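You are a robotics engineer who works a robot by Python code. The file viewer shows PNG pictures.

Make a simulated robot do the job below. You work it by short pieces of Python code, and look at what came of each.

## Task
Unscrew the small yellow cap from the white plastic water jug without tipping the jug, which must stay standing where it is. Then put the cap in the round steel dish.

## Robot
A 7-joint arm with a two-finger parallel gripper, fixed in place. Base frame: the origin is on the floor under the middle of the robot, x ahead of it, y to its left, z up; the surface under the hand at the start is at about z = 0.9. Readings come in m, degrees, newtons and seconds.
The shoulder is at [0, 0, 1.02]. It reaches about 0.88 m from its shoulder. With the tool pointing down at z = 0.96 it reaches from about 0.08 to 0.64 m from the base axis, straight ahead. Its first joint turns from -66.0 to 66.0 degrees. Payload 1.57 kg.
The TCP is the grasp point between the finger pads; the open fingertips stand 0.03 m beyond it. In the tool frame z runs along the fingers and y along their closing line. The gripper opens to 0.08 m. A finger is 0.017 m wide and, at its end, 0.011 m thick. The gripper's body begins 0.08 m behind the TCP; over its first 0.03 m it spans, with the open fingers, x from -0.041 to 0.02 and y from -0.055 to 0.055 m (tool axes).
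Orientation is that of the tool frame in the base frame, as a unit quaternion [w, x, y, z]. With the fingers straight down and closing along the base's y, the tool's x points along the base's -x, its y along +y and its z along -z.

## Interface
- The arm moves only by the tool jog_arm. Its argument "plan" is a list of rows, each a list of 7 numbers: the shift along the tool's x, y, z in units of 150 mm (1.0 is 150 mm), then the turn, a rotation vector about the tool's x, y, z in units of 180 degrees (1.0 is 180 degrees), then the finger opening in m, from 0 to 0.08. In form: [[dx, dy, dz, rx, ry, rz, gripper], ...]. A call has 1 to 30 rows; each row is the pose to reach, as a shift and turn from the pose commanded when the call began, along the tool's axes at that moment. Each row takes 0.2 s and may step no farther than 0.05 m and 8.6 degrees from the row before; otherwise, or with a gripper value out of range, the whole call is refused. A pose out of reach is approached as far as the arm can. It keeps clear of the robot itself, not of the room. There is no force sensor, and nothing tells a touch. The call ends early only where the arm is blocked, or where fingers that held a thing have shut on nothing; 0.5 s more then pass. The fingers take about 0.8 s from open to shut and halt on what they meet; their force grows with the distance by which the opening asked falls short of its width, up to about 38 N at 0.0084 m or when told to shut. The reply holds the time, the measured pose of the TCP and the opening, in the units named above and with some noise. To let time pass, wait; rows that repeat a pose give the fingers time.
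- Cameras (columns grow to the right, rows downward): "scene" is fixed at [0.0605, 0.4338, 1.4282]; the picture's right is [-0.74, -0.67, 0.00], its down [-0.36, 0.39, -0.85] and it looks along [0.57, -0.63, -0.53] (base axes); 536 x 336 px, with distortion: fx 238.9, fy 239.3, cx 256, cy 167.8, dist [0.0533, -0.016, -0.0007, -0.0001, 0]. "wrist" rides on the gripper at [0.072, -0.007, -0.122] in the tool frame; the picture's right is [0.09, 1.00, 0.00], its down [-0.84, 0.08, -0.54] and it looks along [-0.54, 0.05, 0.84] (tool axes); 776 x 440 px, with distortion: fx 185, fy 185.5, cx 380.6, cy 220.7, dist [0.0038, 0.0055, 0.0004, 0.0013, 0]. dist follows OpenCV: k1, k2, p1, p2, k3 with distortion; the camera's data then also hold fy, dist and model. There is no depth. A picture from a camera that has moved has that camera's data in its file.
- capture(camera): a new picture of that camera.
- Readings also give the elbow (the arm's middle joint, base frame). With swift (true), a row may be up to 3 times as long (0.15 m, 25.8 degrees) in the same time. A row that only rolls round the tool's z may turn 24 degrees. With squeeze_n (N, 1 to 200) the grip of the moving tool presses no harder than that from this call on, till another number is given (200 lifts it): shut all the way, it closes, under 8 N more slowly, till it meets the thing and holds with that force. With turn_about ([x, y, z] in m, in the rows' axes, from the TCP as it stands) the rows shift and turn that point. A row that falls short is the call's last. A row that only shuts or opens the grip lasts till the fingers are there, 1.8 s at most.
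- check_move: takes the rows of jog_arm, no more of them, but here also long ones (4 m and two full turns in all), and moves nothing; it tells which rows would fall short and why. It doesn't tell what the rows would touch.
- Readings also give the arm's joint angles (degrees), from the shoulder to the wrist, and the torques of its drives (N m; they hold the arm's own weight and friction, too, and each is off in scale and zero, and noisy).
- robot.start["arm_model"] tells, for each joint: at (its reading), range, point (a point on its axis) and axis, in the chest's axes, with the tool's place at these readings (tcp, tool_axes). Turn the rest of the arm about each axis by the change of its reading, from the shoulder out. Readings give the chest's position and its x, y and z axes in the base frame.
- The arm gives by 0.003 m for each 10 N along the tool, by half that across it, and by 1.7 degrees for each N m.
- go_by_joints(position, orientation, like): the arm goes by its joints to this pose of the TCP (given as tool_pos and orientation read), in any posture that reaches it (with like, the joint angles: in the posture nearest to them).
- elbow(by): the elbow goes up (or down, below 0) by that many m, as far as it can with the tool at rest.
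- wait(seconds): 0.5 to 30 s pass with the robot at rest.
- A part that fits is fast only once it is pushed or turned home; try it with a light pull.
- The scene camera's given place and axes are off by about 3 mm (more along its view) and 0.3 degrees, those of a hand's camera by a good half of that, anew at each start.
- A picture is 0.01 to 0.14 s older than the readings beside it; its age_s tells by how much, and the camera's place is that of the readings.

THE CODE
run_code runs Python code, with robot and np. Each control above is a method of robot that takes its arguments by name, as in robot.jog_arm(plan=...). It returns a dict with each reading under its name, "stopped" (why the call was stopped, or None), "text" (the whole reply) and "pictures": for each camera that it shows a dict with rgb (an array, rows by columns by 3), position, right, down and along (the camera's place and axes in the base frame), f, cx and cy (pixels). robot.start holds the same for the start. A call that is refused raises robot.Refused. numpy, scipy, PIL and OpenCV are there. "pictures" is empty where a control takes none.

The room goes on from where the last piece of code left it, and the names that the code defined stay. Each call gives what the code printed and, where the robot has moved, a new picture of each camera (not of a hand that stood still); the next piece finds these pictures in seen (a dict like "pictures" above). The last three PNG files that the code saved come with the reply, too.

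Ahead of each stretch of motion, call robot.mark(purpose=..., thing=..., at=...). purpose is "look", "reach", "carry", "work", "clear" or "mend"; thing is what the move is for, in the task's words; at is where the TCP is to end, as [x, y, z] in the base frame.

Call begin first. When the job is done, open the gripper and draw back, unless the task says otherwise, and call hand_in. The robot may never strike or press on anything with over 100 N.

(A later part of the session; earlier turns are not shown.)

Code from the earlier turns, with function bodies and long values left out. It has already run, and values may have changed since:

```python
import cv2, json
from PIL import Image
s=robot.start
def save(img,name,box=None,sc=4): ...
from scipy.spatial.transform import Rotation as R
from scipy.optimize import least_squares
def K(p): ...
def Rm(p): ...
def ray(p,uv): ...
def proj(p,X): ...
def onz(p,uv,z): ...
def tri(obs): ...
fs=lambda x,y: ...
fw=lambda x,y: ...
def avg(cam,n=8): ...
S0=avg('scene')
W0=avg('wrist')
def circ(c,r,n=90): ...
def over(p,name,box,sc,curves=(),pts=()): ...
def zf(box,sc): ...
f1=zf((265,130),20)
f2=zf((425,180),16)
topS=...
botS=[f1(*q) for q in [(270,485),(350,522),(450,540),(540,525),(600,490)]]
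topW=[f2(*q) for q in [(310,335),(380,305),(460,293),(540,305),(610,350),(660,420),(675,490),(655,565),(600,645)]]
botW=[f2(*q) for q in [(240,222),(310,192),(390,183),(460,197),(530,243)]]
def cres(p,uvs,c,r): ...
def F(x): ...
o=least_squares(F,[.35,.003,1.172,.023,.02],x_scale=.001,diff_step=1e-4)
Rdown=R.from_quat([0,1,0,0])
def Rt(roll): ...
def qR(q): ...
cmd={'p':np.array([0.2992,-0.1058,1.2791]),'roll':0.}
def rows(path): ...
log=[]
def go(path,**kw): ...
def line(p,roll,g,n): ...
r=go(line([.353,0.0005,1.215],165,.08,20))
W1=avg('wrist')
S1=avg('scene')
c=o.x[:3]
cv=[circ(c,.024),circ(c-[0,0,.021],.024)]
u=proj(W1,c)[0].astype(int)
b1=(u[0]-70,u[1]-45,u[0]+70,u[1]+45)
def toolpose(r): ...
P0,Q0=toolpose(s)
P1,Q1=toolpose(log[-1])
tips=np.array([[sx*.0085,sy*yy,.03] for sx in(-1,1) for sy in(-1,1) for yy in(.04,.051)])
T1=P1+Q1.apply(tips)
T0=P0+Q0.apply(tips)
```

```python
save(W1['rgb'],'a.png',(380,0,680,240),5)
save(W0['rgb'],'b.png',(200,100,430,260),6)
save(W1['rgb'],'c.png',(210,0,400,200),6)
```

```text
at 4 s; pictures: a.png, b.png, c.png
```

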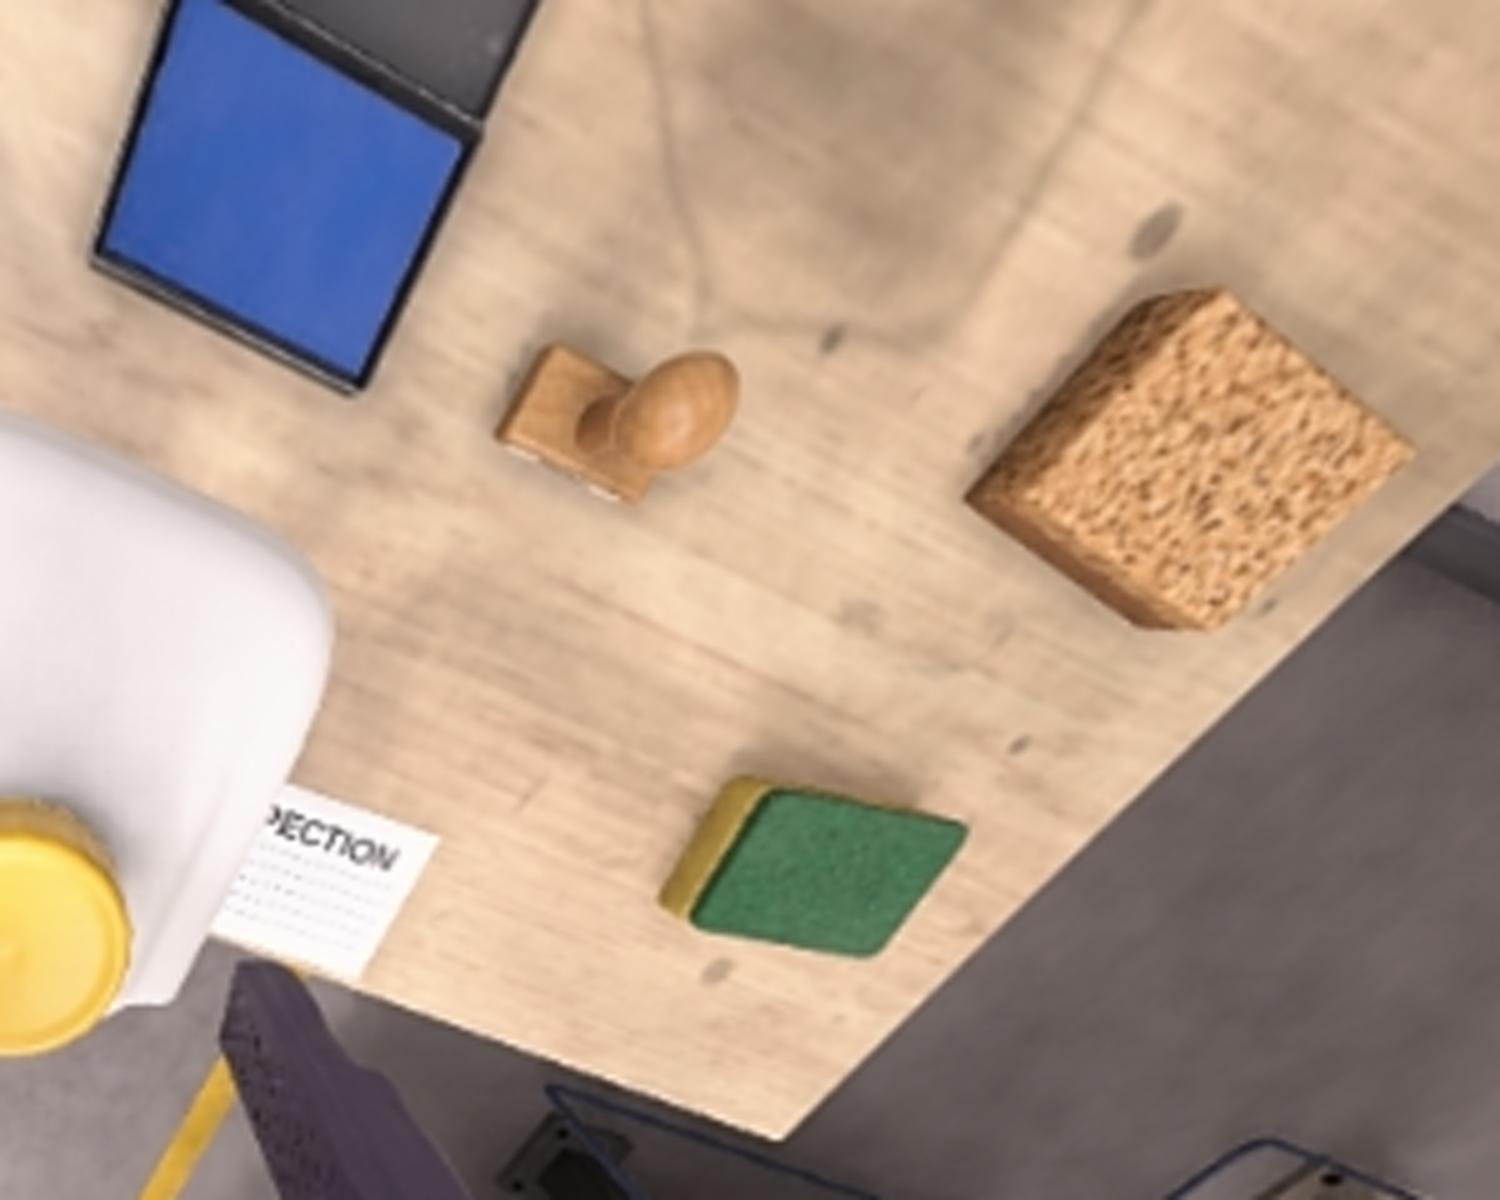

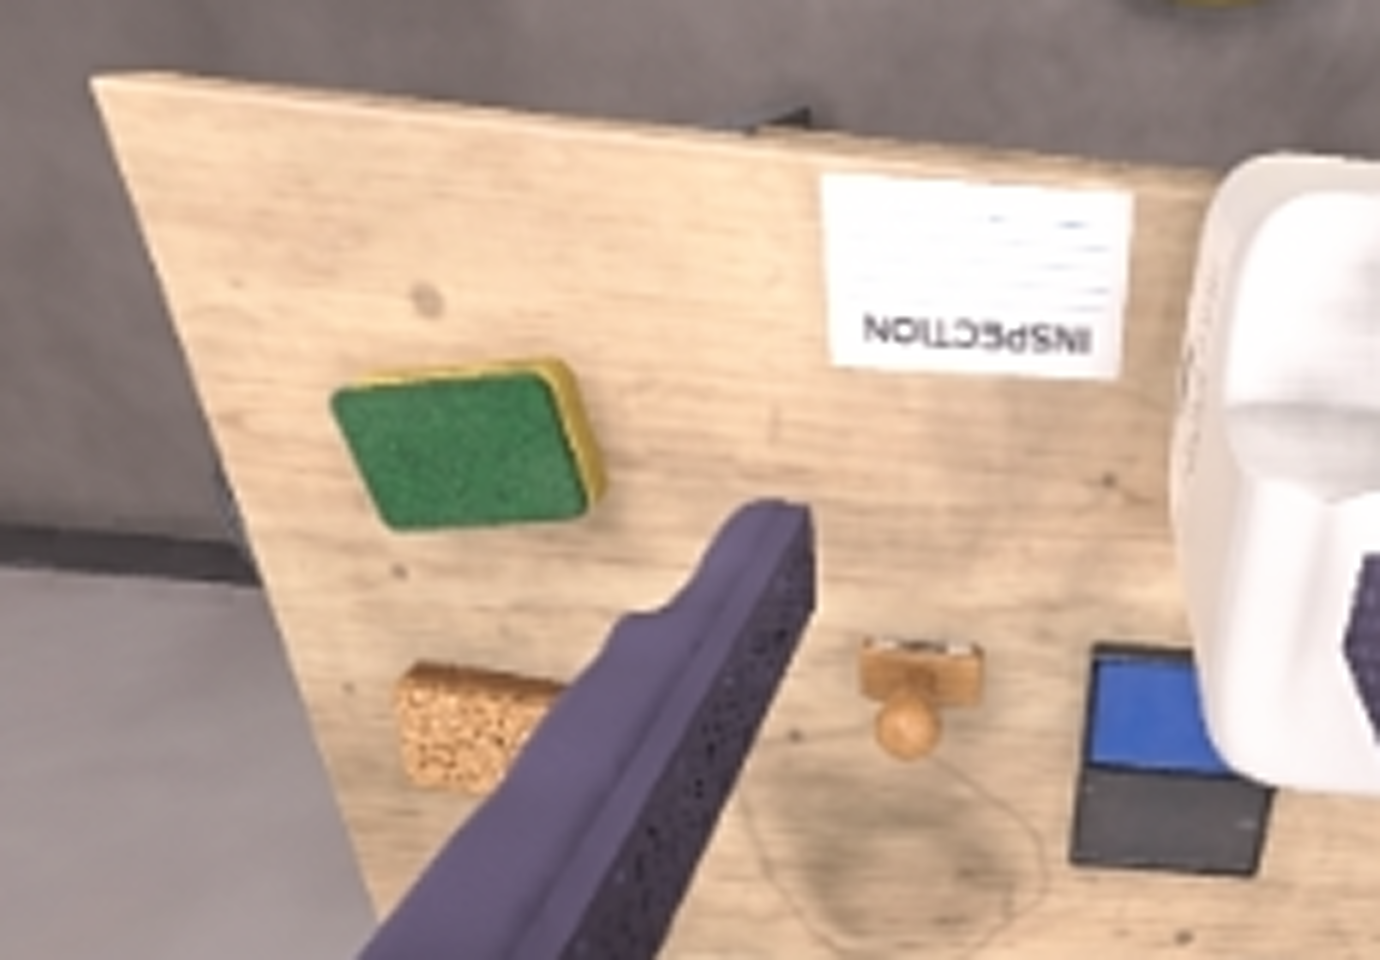

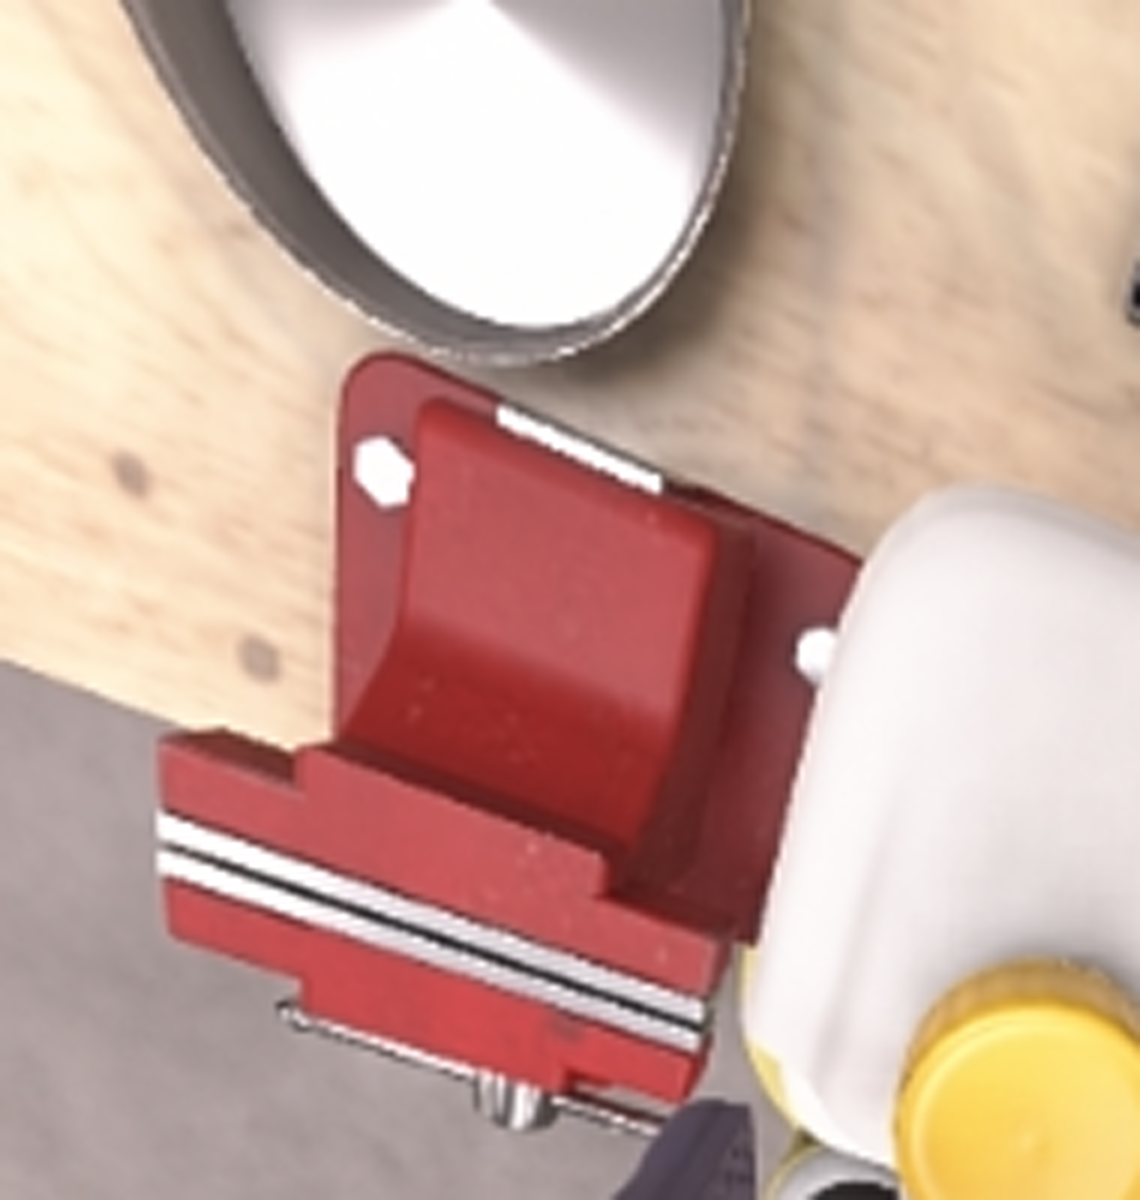

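```python
am=s['arm_model']
def fk(q,chest=np.array([0,0,1.02])):
    p=np.array(am['tcp']);Q=R.from_matrix(np.array(am['tool_axes']).T)
    for i in range(6,-1,-1):
        a=np.array(am['axis'][i]);a/=np.linalg.norm(a);r_=R.from_rotvec(a*np.radians(q[i]-am['at'][i]));o_=np.array(am['point'][i])
        p=o_+r_.apply(p-o_);Q=r_*Q
    return p+chest,Q
print('fk',fk(log[-1]['joint angles'])[0],np.degrees((fk(log[-1]['joint angles'])[1]*Rt(165).inv()).as_rotvec()))
fa=zf((380,0),5);fb=zf((200,100),6);fc=zf((210,0),6);f3=zf(b1,10);fS1=zf((265,115),20);fS0=zf((310,80),20)
L={'corner':dict(W0=fb(91,79),W1=fa(782,1141),S=fs(1084,293)),
'paperA':dict(W0=fb(820,173),W1=fa(358,982),S=fs(912,450)),
'paperB':dict(W0=fb(833,365),W1=fa(440,836)),
'knot1':dict(W0=fb(427,300),W1=fa(717,971),S=fs(940,315)),
'knot2':dict(W0=fb(400,571),W1=fa(1019,745)),
'knot3':dict(W0=fb(795,736),W1=fa(831,340)),
'blueA':dict(W0=fb(1100,660),W1=fa(355,378)),
'blueB':dict(W0=fb(1091,763),W1=fa(463,146)),
'jaw-':dict(W0=fw(630,370),W1=fc(702,1028),S=fs(665,540)),
'jaw+':dict(W0=fw(1058,410),W1=fc(159,848),S=fs(452,722)),
'knot4':dict(W1=fc(260,660),S=fs(358,940)),
'knot5':dict(W1=fc(130,473),S=fs(238,942),W0=fw(938,494)),
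'dishc':dict(W0=fw(635,755),S=fs(232,635)),
}
topW1=[f3(*q) for q in [(472,450),(490,540),(540,612),(620,660),(700,672),(790,657),(870,606),(925,530),(943,440),(925,355),(860,275),(780,235),(700,226),(610,243),(530,300),(487,370)]]
botW1=[f3(*q) for q in [(530,245),(590,190),(650,165),(710,157),(780,168),(840,200),(890,255)]]
mp=(Q0.inv().apply(W0['position']-P0)+Q1.inv().apply(W1['position']-P1)+2*np.array([.072,-.007,-.122]))/4
mR=R.from_matrix([(Q0.inv().apply(Rm(W0))).T,(Q1.inv().apply(Rm(W1))).T]).mean()
def cam(base,pos,Rc):
    M=Rc.as_matrix();p=dict(base);p.update(position=pos,right=M[:,0],down=M[:,1],along=M[:,2]);return p
def camR(p): return R.from_matrix(Rm(p).T)
names=list(L)
cams0={'W0':W0,'W1':W1,'S':S0}
X0=[tri([(cams0[k],np.array(v)) for k,v in L[n].items()])[0] for n in names]
D=np.radians
def unpack(x):
    Ta=(P0+x[0:3],R.from_rotvec(x[3:6])*Q0);Tb=(P1+x[6:9],R.from_rotvec(x[9:12])*Q1)
    m=(mp+x[12:15],R.from_rotvec(x[15:18])*mR)
    cs={'W0':cam(W0,Ta[0]+Ta[1].apply(m[0]),Ta[1]*m[1]),'W1':cam(W1,Tb[0]+Tb[1].apply(m[0]),Tb[1]*m[1]),'S':cam(S0,S0['position']+x[18:21],R.from_rotvec(x[21:24])*camR(S0))}
    return Ta,Tb,m,cs
tipW={(1,-1):f3(228,402),(-1,-1):f3(241,577),(1,1):f3(1155,480),(-1,1):f3(1119,643)}
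def F(x,v=False):
    Ta,Tb,m,cs=unpack(x);res=[]
    for T,rd,W in((Ta,s,W0),(Tb,log[0],W1)):
        P,Q=toolpose(rd);res+=list((T[0]-P)/.0005)+list((T[1]*Q.inv()).as_rotvec()/D(.15))
        P,Q=fk(rd['joint angles']);res+=list((T[0]-P)/.0008)+list((T[1]*Q.inv()).as_rotvec()/D(.15))
        res+=list((T[0]+T[1].apply(mp)-W['position'])/.0006)+list((T[1]*mR*camR(W).inv()).as_rotvec()/D(.15))
    res+=list(x[12:15]/.0017)+list(x[15:18]/D(.2))+list(x[18:21]/.004)+list(x[21:24]/D(.3))
    c=x[24:27];r=x[27];h=x[28]
    cr=cres(cs['S'],topS,c,r)+cres(cs['S'],botS,c-[0,0,h],r)+cres(cs['W0'],topW,c,r)+cres(cs['W0'],botW,c-[0,0,h],r)+cres(cs['W1'],topW1,c,r)+cres(cs['W1'],botW1,c-[0,0,h],r)
    res+=list(np.array(cr)/.6)
    if v:print('cap',np.round(cr,1))
    for i,n in enumerate(names):
        X=x[29+3*i:32+3*i]
        for k,uv in L[n].items():
            e=proj(cs[k],X)[0]-uv;res+=list(e/.5)
            if v:print(n,X,k,np.round(e,1))
    for (sx,sy),uv in tipW.items():
        e=proj(cs['W1'],Tb[0]+Tb[1].apply([sx*.0085,sy*.04,.03]))[0]-uv;res+=list(e/.7)
        if v:print('tip',e)
    for T,pt,uv in[(Tb,(.0085,.04,.03),fS1(503,352)),(Tb,(-.0085,.04,.03),fS1(637,378)),(Ta,(-.0085,-.04,.03),fS0(582,448)),(Ta,(.0085,-.04,.03),fS0(722,476))]:
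        e=proj(cs['S'],T[0]+T[1].apply(pt))[0]-uv;res+=list(e/.6)
        if v:print('tipS',e)
    return np.array(res)
x0=np.r_[np.zeros(24),.353,.001,1.169,.023,.021,np.ravel(X0)]
def jac(f,x,h=2e-5):
    f0=f(x);return np.array([(f(x+h*e)-f0)/h for e in np.eye(len(x))]).T
ob=least_squares(F,x0,jac=lambda x:jac(F,x),x_scale=.001,max_nfev=15)
F(ob.x,True);print(ob.x[:29]);J=ob.jac;print(np.sqrt(np.diag(np.linalg.inv(J.T@J)))[24:29])
Ta,Tb,mount,cs=unpack(ob.x);print(Tb[0],'cap in tool',Tb[1].inv().apply(ob.x[24:27]-Tb[0]),np.degrees((Tb[1]*Rt(165).inv()).as_rotvec()))
```

```text
fk [0.3528 0.0018 1.2141] [-0.1985 -0.0008  0.0895]
cap [-0.2 -0.4 -0.5 -0.5 -0.2 -0.4 -0.5 -0.4 -0.3 -0.1  0.2  0.4  0.2  0.4
  0.5  0.  -0.1 -0.2 -0.1  0.4  0.3 -0.1 -0.2 -0.3 -0.2 -0.4 -0.4 -0.2
  0.1  0.4  0.1 -0.2 -0.2  0.   0.1  0.4  0.4  0.4  0.1  0.   0.1  0.2
 -0.1  0.1  0.3 -0.  -0.1 -0.1 -0.1 -0.3 -0.2 -0.1]
corner [ 0.287  -0.4961  0.899 ] W0 [-0.1  0.1]
corner [ 0.287  -0.4961  0.899 ] W1 [-0.1  0. ]
corner [ 0.287  -0.4961  0.899 ] S [-0.  0.]
paperA [ 0.2923 -0.2144  0.9015] W0 [ 0.2 -0.1]
paperA [ 0.2923 -0.2144  0.9015] W1 [ 0.  -0.4]
paperA [ 0.2923 -0.2144  0.9015] S [ 0.6 -0.3]
paperB [ 0.369  -0.2122  0.8992] W0 [ 0.1 -0.1]
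paperB [ 0.369  -0.2122  0.8992] W1 [ 0.1 -0. ]
knot1 [ 0.3581 -0.3862  0.8978] W0 [0.1 0. ]
knot1 [ 0.3581 -0.3862  0.8978] W1 [0.1 0.1]
knot1 [ 0.3581 -0.3862  0.8978] S [0.  0.1]
knot2 [ 0.4896 -0.4288  0.8981] W0 [-0.   0.1]
knot2 [ 0.4896 -0.4288  0.8981] W1 [-0. -0.]
knot3 [ 0.5688 -0.239   0.8986] W0 [ 0.1 -0.1]
knot3 [ 0.5688 -0.239   0.8986] W1 [0. 0.]
blueA [ 0.4998 -0.0799  0.9112] W0 [ 0.2 -0.2]
blueA [ 0.4998 -0.0799  0.9112] W1 [ 0.1 -0. ]
blueB [ 0.5605 -0.0794  0.9155] W0 [ 0. -0.]
blueB [ 0.5605 -0.0794  0.9155] W1 [ 0. -0.]
jaw- [0.2935 0.078  1.0217] W0 [-0.   0.2]
jaw- [0.2935 0.078  1.0217] W1 [-0.1  0. ]
jaw- [0.2935 0.078  1.0217] S [0.2 0.1]
jaw+ [0.2929 0.2197 1.0235] W0 [-0.2 -0.1]
jaw+ [0.2929 0.2197 1.0235] W1 [-0.4 -0.4]
jaw+ [0.2929 0.2197 1.0235] S [0.8 0. ]
knot4 [0.3166 0.2623 0.8976] W1 [0.  0.1]
knot4 [0.3166 0.2623 0.8976] S [-0.2 -0. ]
knot5 [0.3552 0.2988 0.8981] W1 [0.  0.2]
knot5 [0.3552 0.2988 0.8981] S [-0.3 -0. ]
knot5 [0.3552 0.2988 0.8981] W0 [-0.   0.2]
dishc [0.4927 0.2034 0.9112] W0 [-0.1 -0.6]
dishc [0.4927 0.2034 0.9112] S [-0.4 -0.4]
tip [ 0.7023 -0.4209]
tip [ 0.1626 -0.1642]
tip [-0.4297 -0.3591]
tip [-0.9502  0.2939]
tipS [-0.1067 -0.0956]
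tipS [-0.3668 -0.0975]
tipS [ 0.0538 -0.5107]
tipS [-0.4225 -0.5139]
[-0.      0.0004  0.0002  0.001   0.0006 -0.0003 -0.0003 -0.0001  0.0002
  0.0009  0.0001  0.0008 -0.0013  0.0004  0.0012  0.0009  0.0025  0.0017
 -0.0029  0.0013  0.0008 -0.0033  0.0048  0.001   0.3527 -0.0004  1.1696
  0.0229  0.0225]
[0.0004 0.0004 0.0007 0.0002 0.0007]
[0.3522 0.0014 1.214 ] cap in tool [0.     0.0017 0.0444] [-0.1738 -0.0265 -0.0048]
at 4 s; pictures: none, as the robot has not moved
```

```python
Sc=cs['S'];capc=ob.x[24:27].copy()
def scam(p): q=dict(Sc);q['rgb']=p['rgb'];q['rgbf']=p.get('rgbf');return q
def best(r):
    P,Q=toolpose(r);P2,Q2=fk(r['joint angles'])
    return (P+P2)/2,R.concatenate([Q,Q2]).mean()
def wcam(p,r):
    P,Q=best(r);return cam(p,P+Q.apply(mount[0]),Q*mount[1])
r=go(line([.3532,-0.0010,1.182],165,.062,4))
print(best(r)[0])
W2=wcam(avg('wrist'),r);S2=scam(avg('scene'))
cv=[circ(capc,.0229),circ(capc-[0,0,.0225],.0229)]
b2=(312,160,452,250)
P,Q=best(r)
over(W2,'a.png',b2,10,cv,pts=[P+Q.apply([0,0,P[2]-capc[2]])])
over(S2,'b.png',(240,100,340,200),10,cv)
```

```text
clock: 5.7
tool_pos: [0.3536, -0.002, 1.1819]
orientation: [0.002, 0.991, 0.13, 0.0]
finger_gap: 0.062
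joint angles: [0.3, 2.8, 4.9, 84.1, -0.2, 88.1, 164.7]
joint torques: [0.69, -9.01, -6.04, -4.59, -0.06, -0.02, 0.0]
elbow: [0.0616, 0.0004, 1.3854]
joints allow a turn about the tool's z of: [0.0, -330.0]
chest position: [-0.0004, -0.0003, 1.0201]
chest axes: [[1.0, 0.0, 0.0], [0.0, 1.0, 0.0], [0.0, 0.0, 1.0]]
cmd {'p': array([ 0.3532, -0.001 ,  1.182 ]), 'roll': 165.0} rot err [-0.2273 -0.0299 -0.0532]
[ 0.3536 -0.0023  1.1821]
at 6 s; pictures: scene, wrist, a.png, b.png
```

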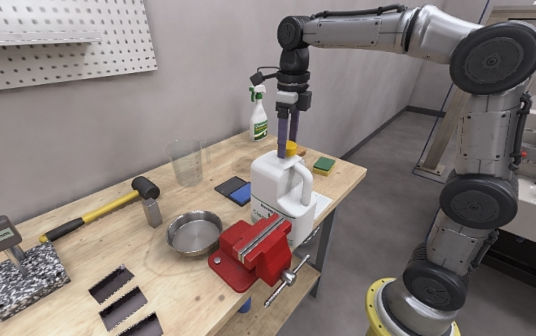

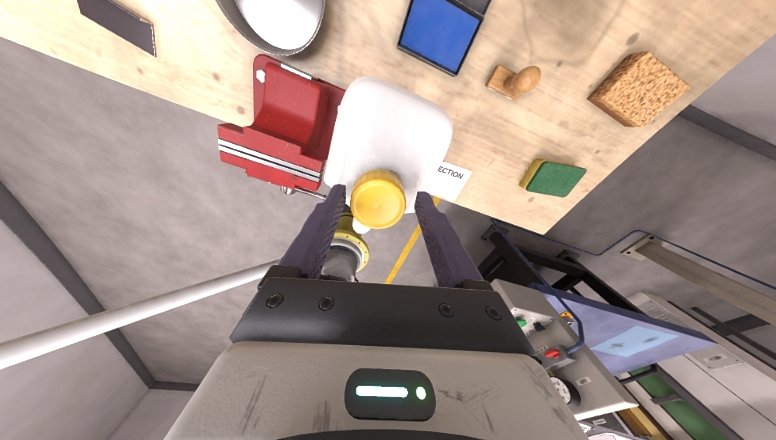

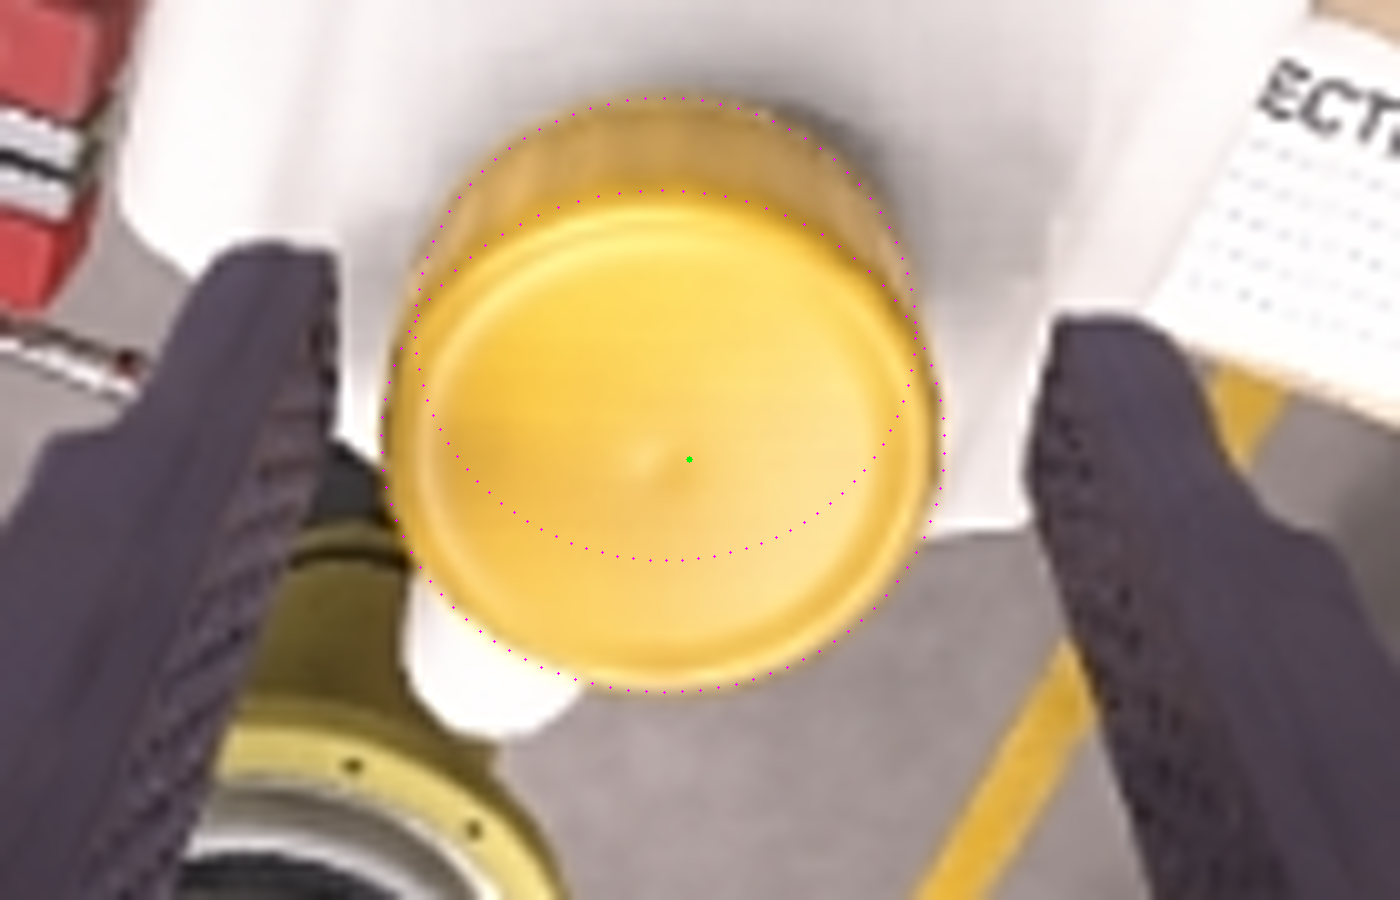

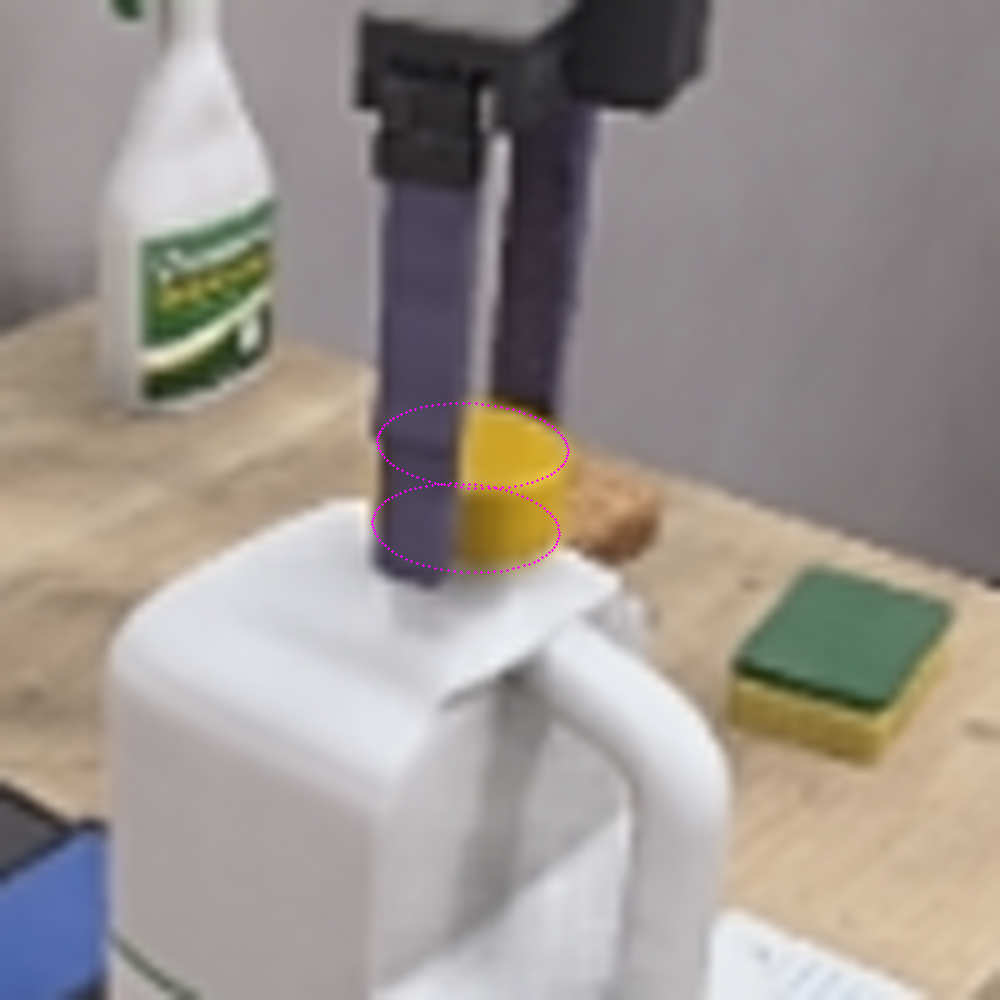

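```python
C=np.array([.3527,-0.0003,1.1817])
r=go([(C,165,.054),(C,165,0.0)])
print(best(r)[0])
W3=wcam(avg('wrist'),r);S3=scam(avg('scene'))
over(W3,'a.png',b2,10,cv)
if 0.038<r['finger_gap']<0.049:
    robot.mark(purpose='work',thing='small yellow cap',at=[float(v) for v in C])
    r=go(line(C,145,0.0,4))
    print(best(r)[0])
    W4=wcam(avg('wrist'),r);S4=scam(avg('scene'))
    over(W4,'b.png',b2,10,cv)
    bx=(235,120,335,265)
    save(np.hstack([p['rgb'][bx[1]:bx[3],bx[0]:bx[2]] for p in(S2,S3,S4)]),'c.png',None,6)
```

```text
clock: 7.2
tool_pos: [0.3536, -0.0001, 1.1817]
orientation: [0.002, 0.991, 0.13, 0.0]
finger_gap: 0.0465
joint angles: [-0.1, 2.7, 4.9, 84.3, -0.1, 88.0, 165.1]
joint torques: [0.94, -8.57, -6.04, -4.44, -0.2, 0.0, 0.03]
elbow: [0.0616, 0.0004, 1.3854]
joints allow a turn about the tool's z of: [0.0, -330.0]
chest position: [-0.0004, -0.0003, 1.0201]
chest axes: [[1.0, 0.0, 0.0], [0.0, 1.0, 0.0], [0.0, 0.0, 1.0]]
cmd {'p': array([ 0.3527, -0.0003,  1.1817]), 'roll': 165.0} rot err [-0.2273 -0.0299 -0.0532]
[0.3533 0.0001 1.1818]
clock: 8.5
tool_pos: [0.3547, -0.0012, 1.1827]
orientation: [0.008, 0.955, 0.295, 0.001]
finger_gap: 0.0465
joint angles: [-0.3, 2.6, 5.1, 84.2, -0.8, 87.8, 145.9]
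joint torques: [0.1, -8.82, -6.04, -4.2, 0.68, 0.6, -0.53]
elbow: [0.0621, -0.0004, 1.3852]
joints allow a turn about the tool's z of: [20.0, -310.0]
chest position: [-0.0003, -0.0004, 1.0201]
chest axes: [[1.0, 0.0, -0.0001], [0.0, 1.0, 0.0001], [0.0001, -0.0001, 1.0]]
cmd {'p': array([ 0.3527, -0.0003,  1.1817]), 'roll': 145.0} rot err [-0.8402 -0.3851 -0.6681]
[ 0.3543 -0.0012  1.1823]
at 8 s; pictures: scene, wrist, a.png, b.png, c.png
```

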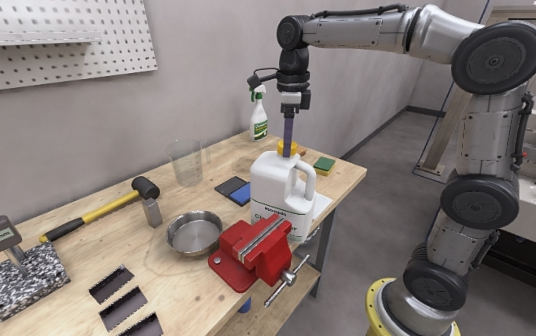

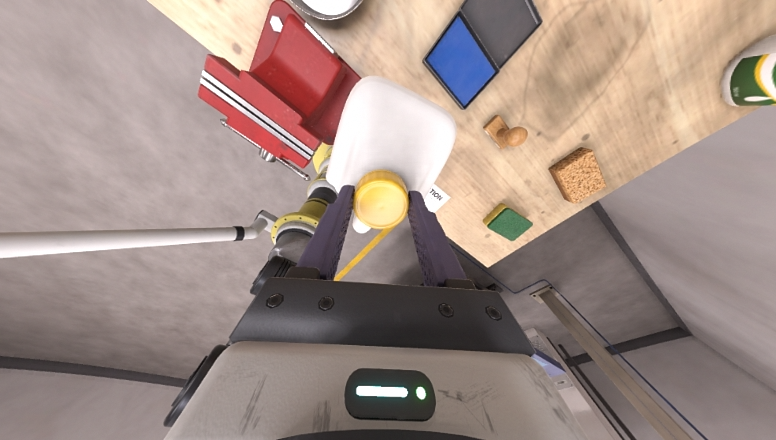

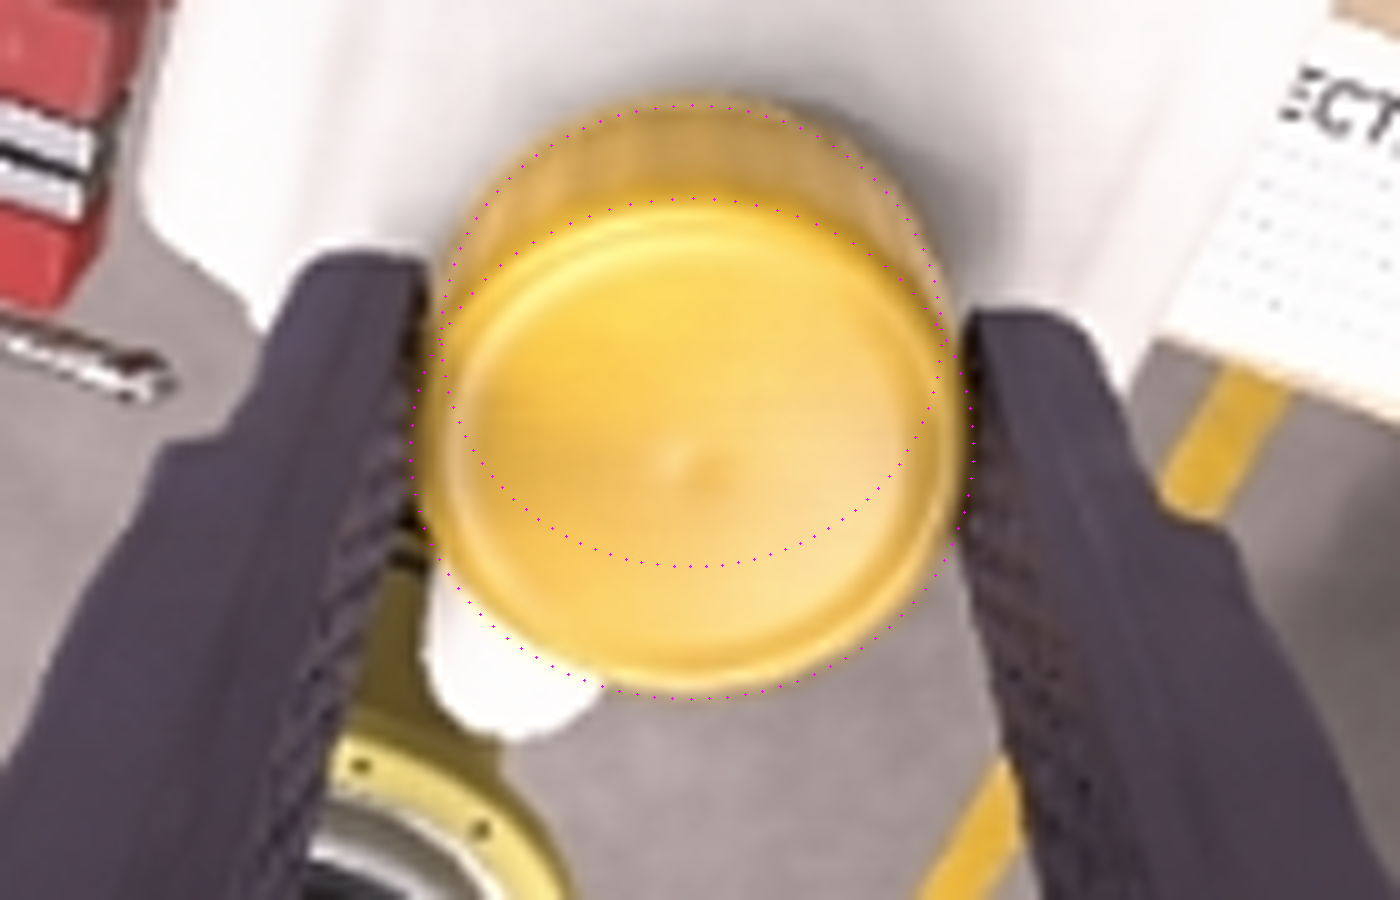

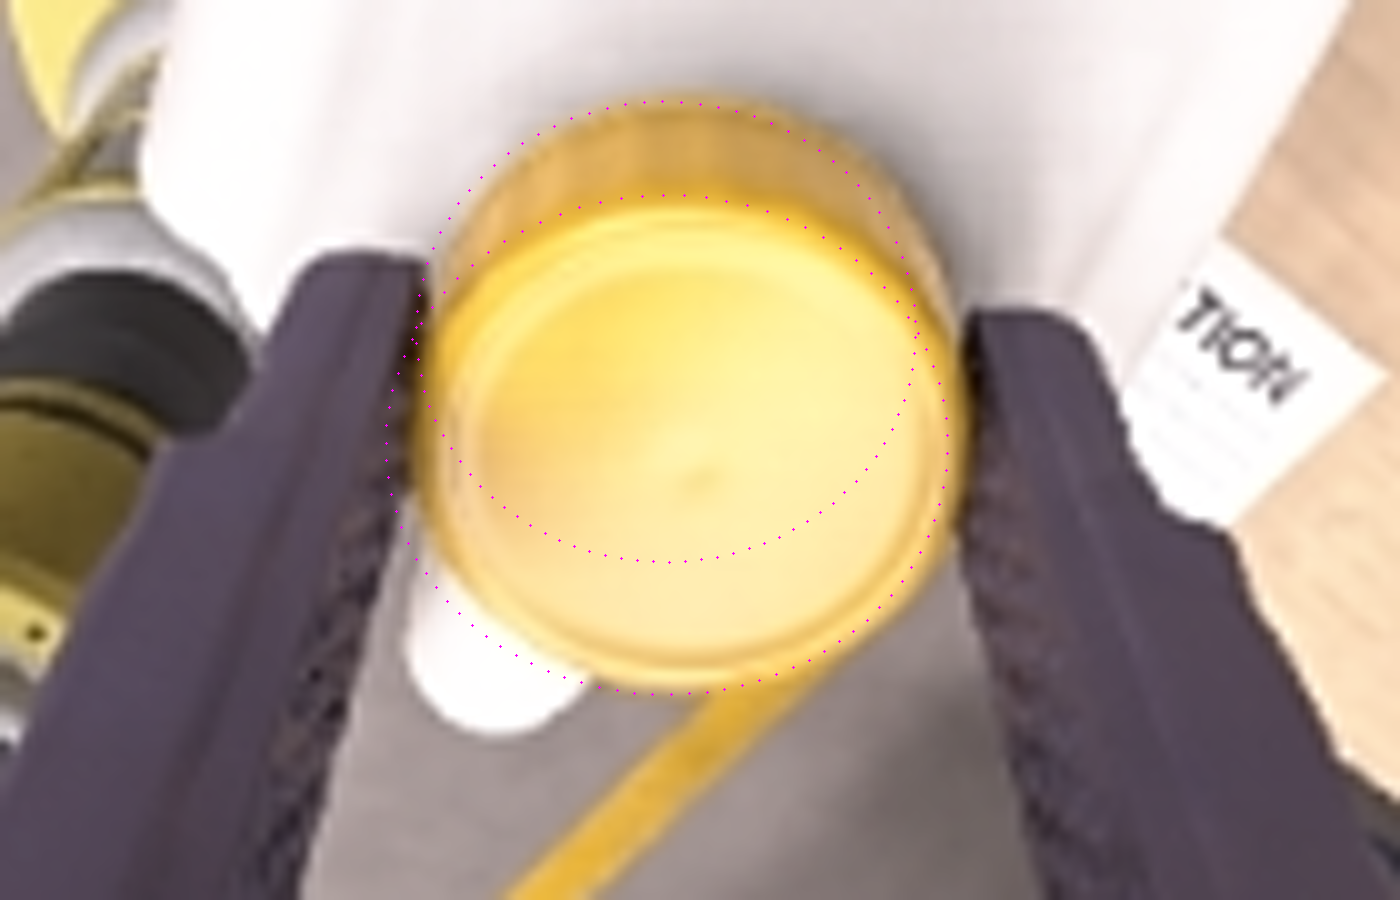

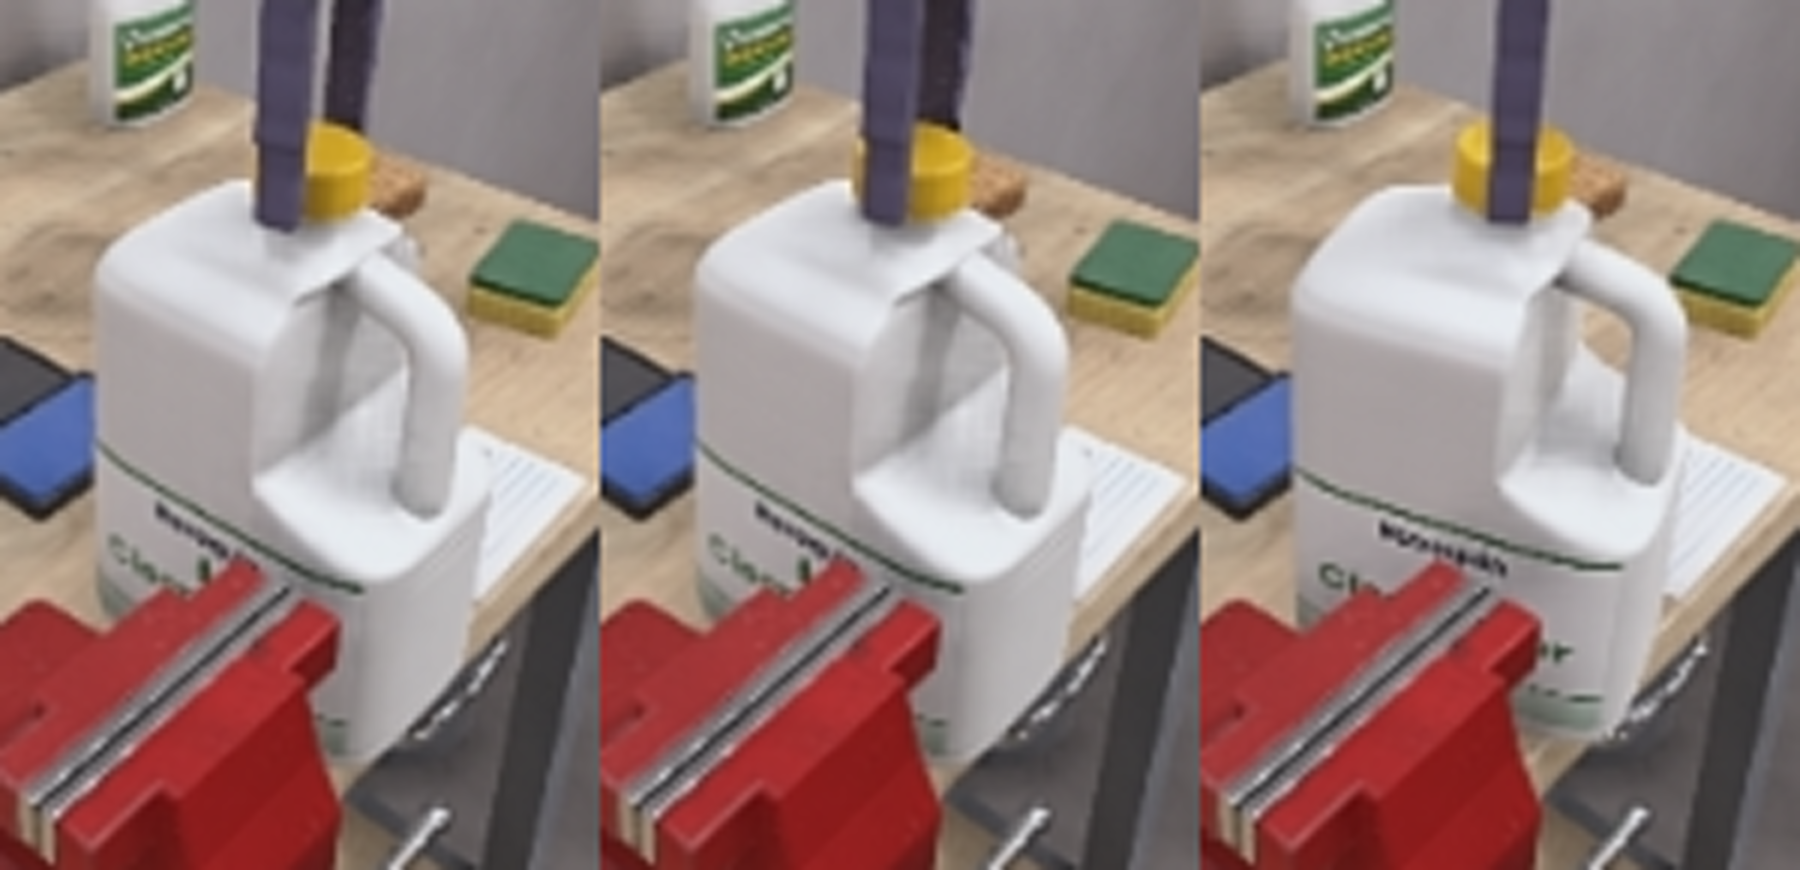

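```python
def ortho(p,z,x0=.25,x1=.60,y0=-.12,y1=.30,res=.0004):
    xs=np.arange(x1,x0,-res);ys=np.arange(y1,y0,-res)
    X,Y=np.meshgrid(xs,ys,indexing='ij')
    Pn=np.stack([X,Y,np.full_like(X,z)],-1).reshape(-1,3)
    Xc=(Pn-p['position'])@Rm(p).T;x=Xc[:,0]/Xc[:,2];y=Xc[:,1]/Xc[:,2];k1,k2,p1,p2,_=p['dist'];r2=x*x+y*y;f=1+k1*r2+k2*r2*r2
    u=(x*f+2*p1*x*y+p2*(r2+2*x*x))*p['f']+p['cx'];v=(y*f+p1*(r2+2*y*y)+2*p2*x*y)*p['fy']+p['cy']
    im=cv2.remap(p['rgb'],u.reshape(X.shape).astype(np.float32),v.reshape(X.shape).astype(np.float32),cv2.INTER_CUBIC)
    for xx in np.arange(np.ceil(x0/.05)*.05,x1,.05):
        i=int((x1-xx)/res);cv2.line(im,(0,i),(im.shape[1],i),(0,160,255),1);cv2.putText(im,'%.2f'%xx,(2,i-3),0,.5,(0,0,255),1)
    for yy in np.arange(np.ceil(y0/.05)*.05,y1,.05):
        j=int((y1-yy)/res);cv2.line(im,(j,0),(j,im.shape[0]),(0,160,255),1);cv2.putText(im,'%.2f'%yy,(j+2,14),0,.5,(0,0,255),1)
    return im
Image.fromarray(ortho(W4,.912)).save('a.png')
Image.fromarray(ortho(cs['W0'],.905)).save('b.png')
bx=(235,190,325,265)
save(np.hstack([p['rgb'][bx[1]:bx[3],bx[0]:bx[2]] for p in(S3,S4)]),'c.png',None,10)
```

```text
at 8 s; pictures: a.png, b.png, c.png
```

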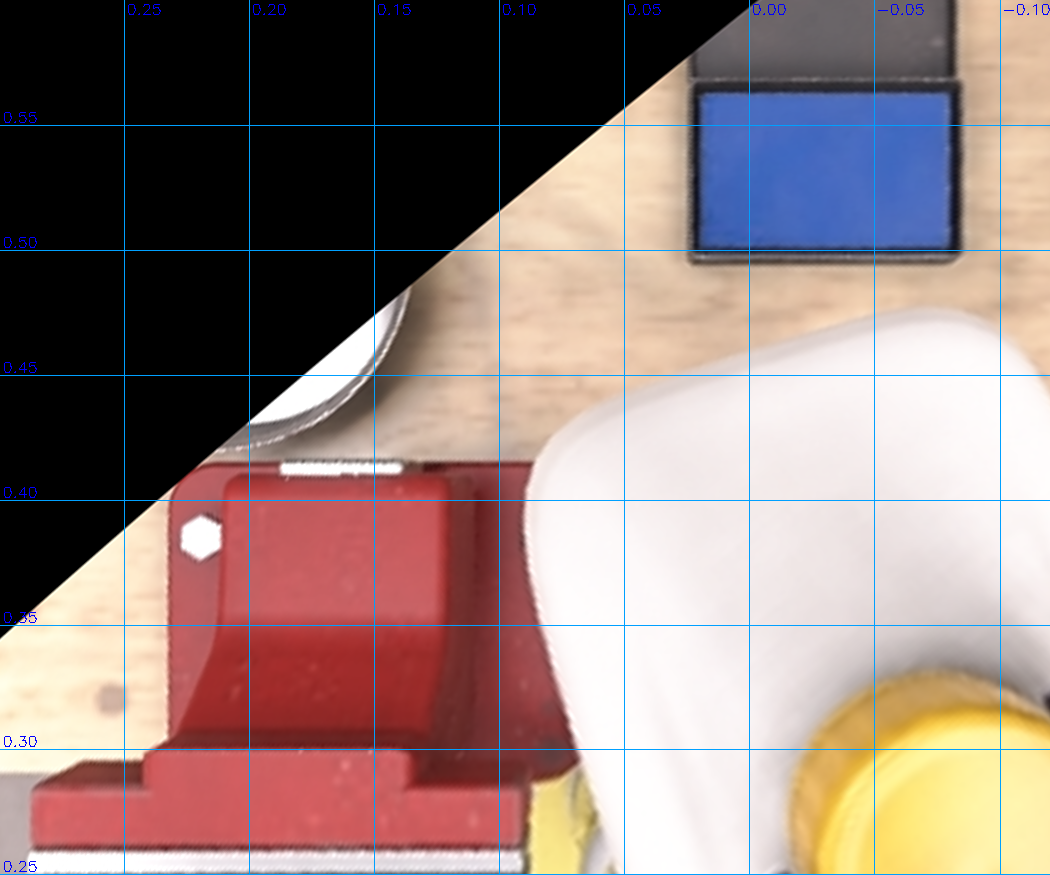

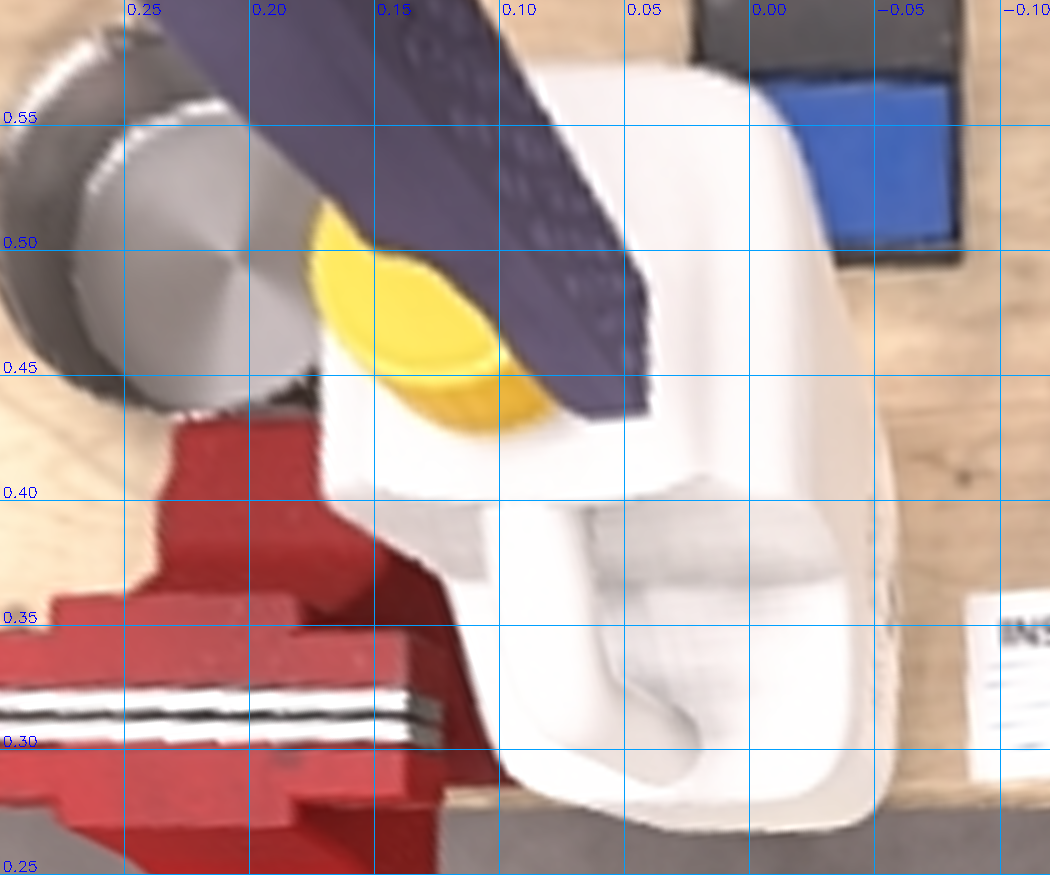

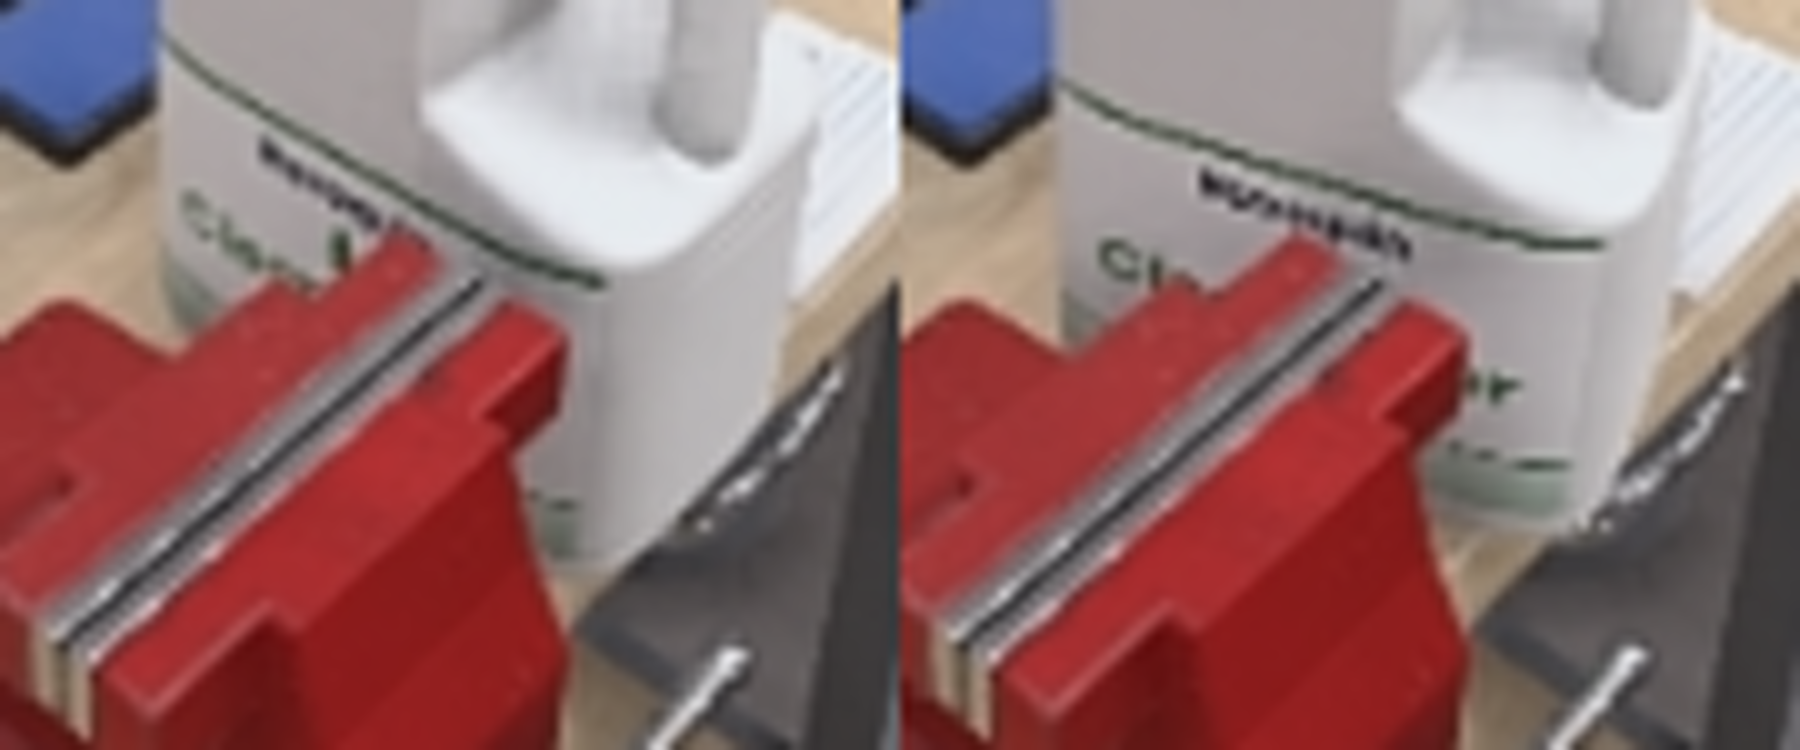

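```python
def jacT(q):
    # joint torque per wrench (force, moment at the TCP) that the hand exerts
    axes=[];pts=[];Q=R.identity();t=np.zeros(3)
    for i in range(7):
        a=np.array(am['axis'][i]);a/=np.linalg.norm(a);o_=np.array(am['point'][i])
        axes.append(Q.apply(a));pts.append(Q.apply(o_)+t)
        r_=R.from_rotvec(a*np.radians(q[i]-am['at'][i]));t=t+Q.apply(o_-r_.apply(o_));Q=Q*r_
    p=Q.apply(am['tcp'])+t
    return np.array([np.r_[np.cross(a,p-o_),a] for a,o_ in zip(axes,pts)])
tau0=(np.array(log[1]['joint torques'])+np.array(log[2]['joint torques']))/2
def wrench(r):
    Jt=jacT(r['joint angles']);w=1/np.array([.25,.25,.15,.12,.05,.05,.03])
    return np.linalg.lstsq(Jt*w[:,None],(np.array(r['joint torques'])-tau0)*w,rcond=None)[0]
print('before',wrench(log[-1]))
robot.mark(purpose='mend',thing='white plastic water jug',at=[float(v) for v in C])
r=go(line(C,166,0.0,4));print(wrench(r))
S5=scam(avg('scene'))
Cp=C-[0,0,.0075]
robot.mark(purpose='work',thing='small yellow cap',at=[float(v) for v in Cp])
r=go(line(Cp,166,0.0,3));print(wrench(r),best(r)[0])
W6=wcam(avg('wrist'),r);S6=scam(avg('scene'))
over(W6,'b.png',b2,10,cv)
bx=(235,120,335,265)
save(np.hstack([p['rgb'][bx[1]:bx[3],bx[0]:bx[2]] for p in(S3,S5,S6)]),'c.png',None,6)
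```

```text
before [-0.9453  0.4888  1.065   0.7202  0.4152  0.5431]
clock: 9.7
tool_pos: [0.352, 0.0009, 1.1818]
orientation: [0.001, 0.993, 0.121, 0.0]
finger_gap: 0.0465
joint angles: [-0.1, 2.5, 5.2, 84.2, -0.1, 88.0, 166.3]
joint torques: [0.81, -8.22, -6.16, -5.02, -0.19, 0.0, 0.13]
elbow: [0.0621, -0.0004, 1.3852]
joints allow a turn about the tool's z of: [0.0, -330.0]
chest position: [-0.0004, -0.0003, 1.0201]
chest axes: [[1.0, 0.0, 0.0], [0.0, 1.0, 0.0], [0.0, 0.0, 1.0]]
cmd {'p': array([ 0.3527, -0.0003,  1.1817]), 'roll': 166.0} rot err [-0.1137 -0.014  -0.1052]
[ 3.1562  0.3469  2.0428 -0.14    0.7083 -0.1163]
clock: 10.6
tool_pos: [0.3519, 0.001, 1.1818]
orientation: [0.002, 0.993, 0.121, 0.003]
finger_gap: 0.0465
joint angles: [-0.2, 2.4, 5.3, 84.3, -0.3, 87.8, 166.3]
joint torques: [0.89, -1.42, -0.64, -0.12, 0.0, -0.24, 0.08]
elbow: [0.0621, -0.0004, 1.3852]
joints allow a turn about the tool's z of: [0.0, -330.0]
chest position: [-0.0005, -0.0003, 1.0201]
chest axes: [[1.0, 0.0, 0.0001], [0.0, 1.0, 0.0], [-0.0001, 0.0, 1.0]]
cmd {'p': array([ 0.3527, -0.0003,  1.1742]), 'roll': 166.0} rot err [-0.1855 -0.369  -0.1052]
[  4.4977  -0.0165 -15.014    0.1166   0.7576  -0.0683] [0.3524 0.0006 1.1816]
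at 11 s; pictures: scene, wrist, b.png, c.png
```

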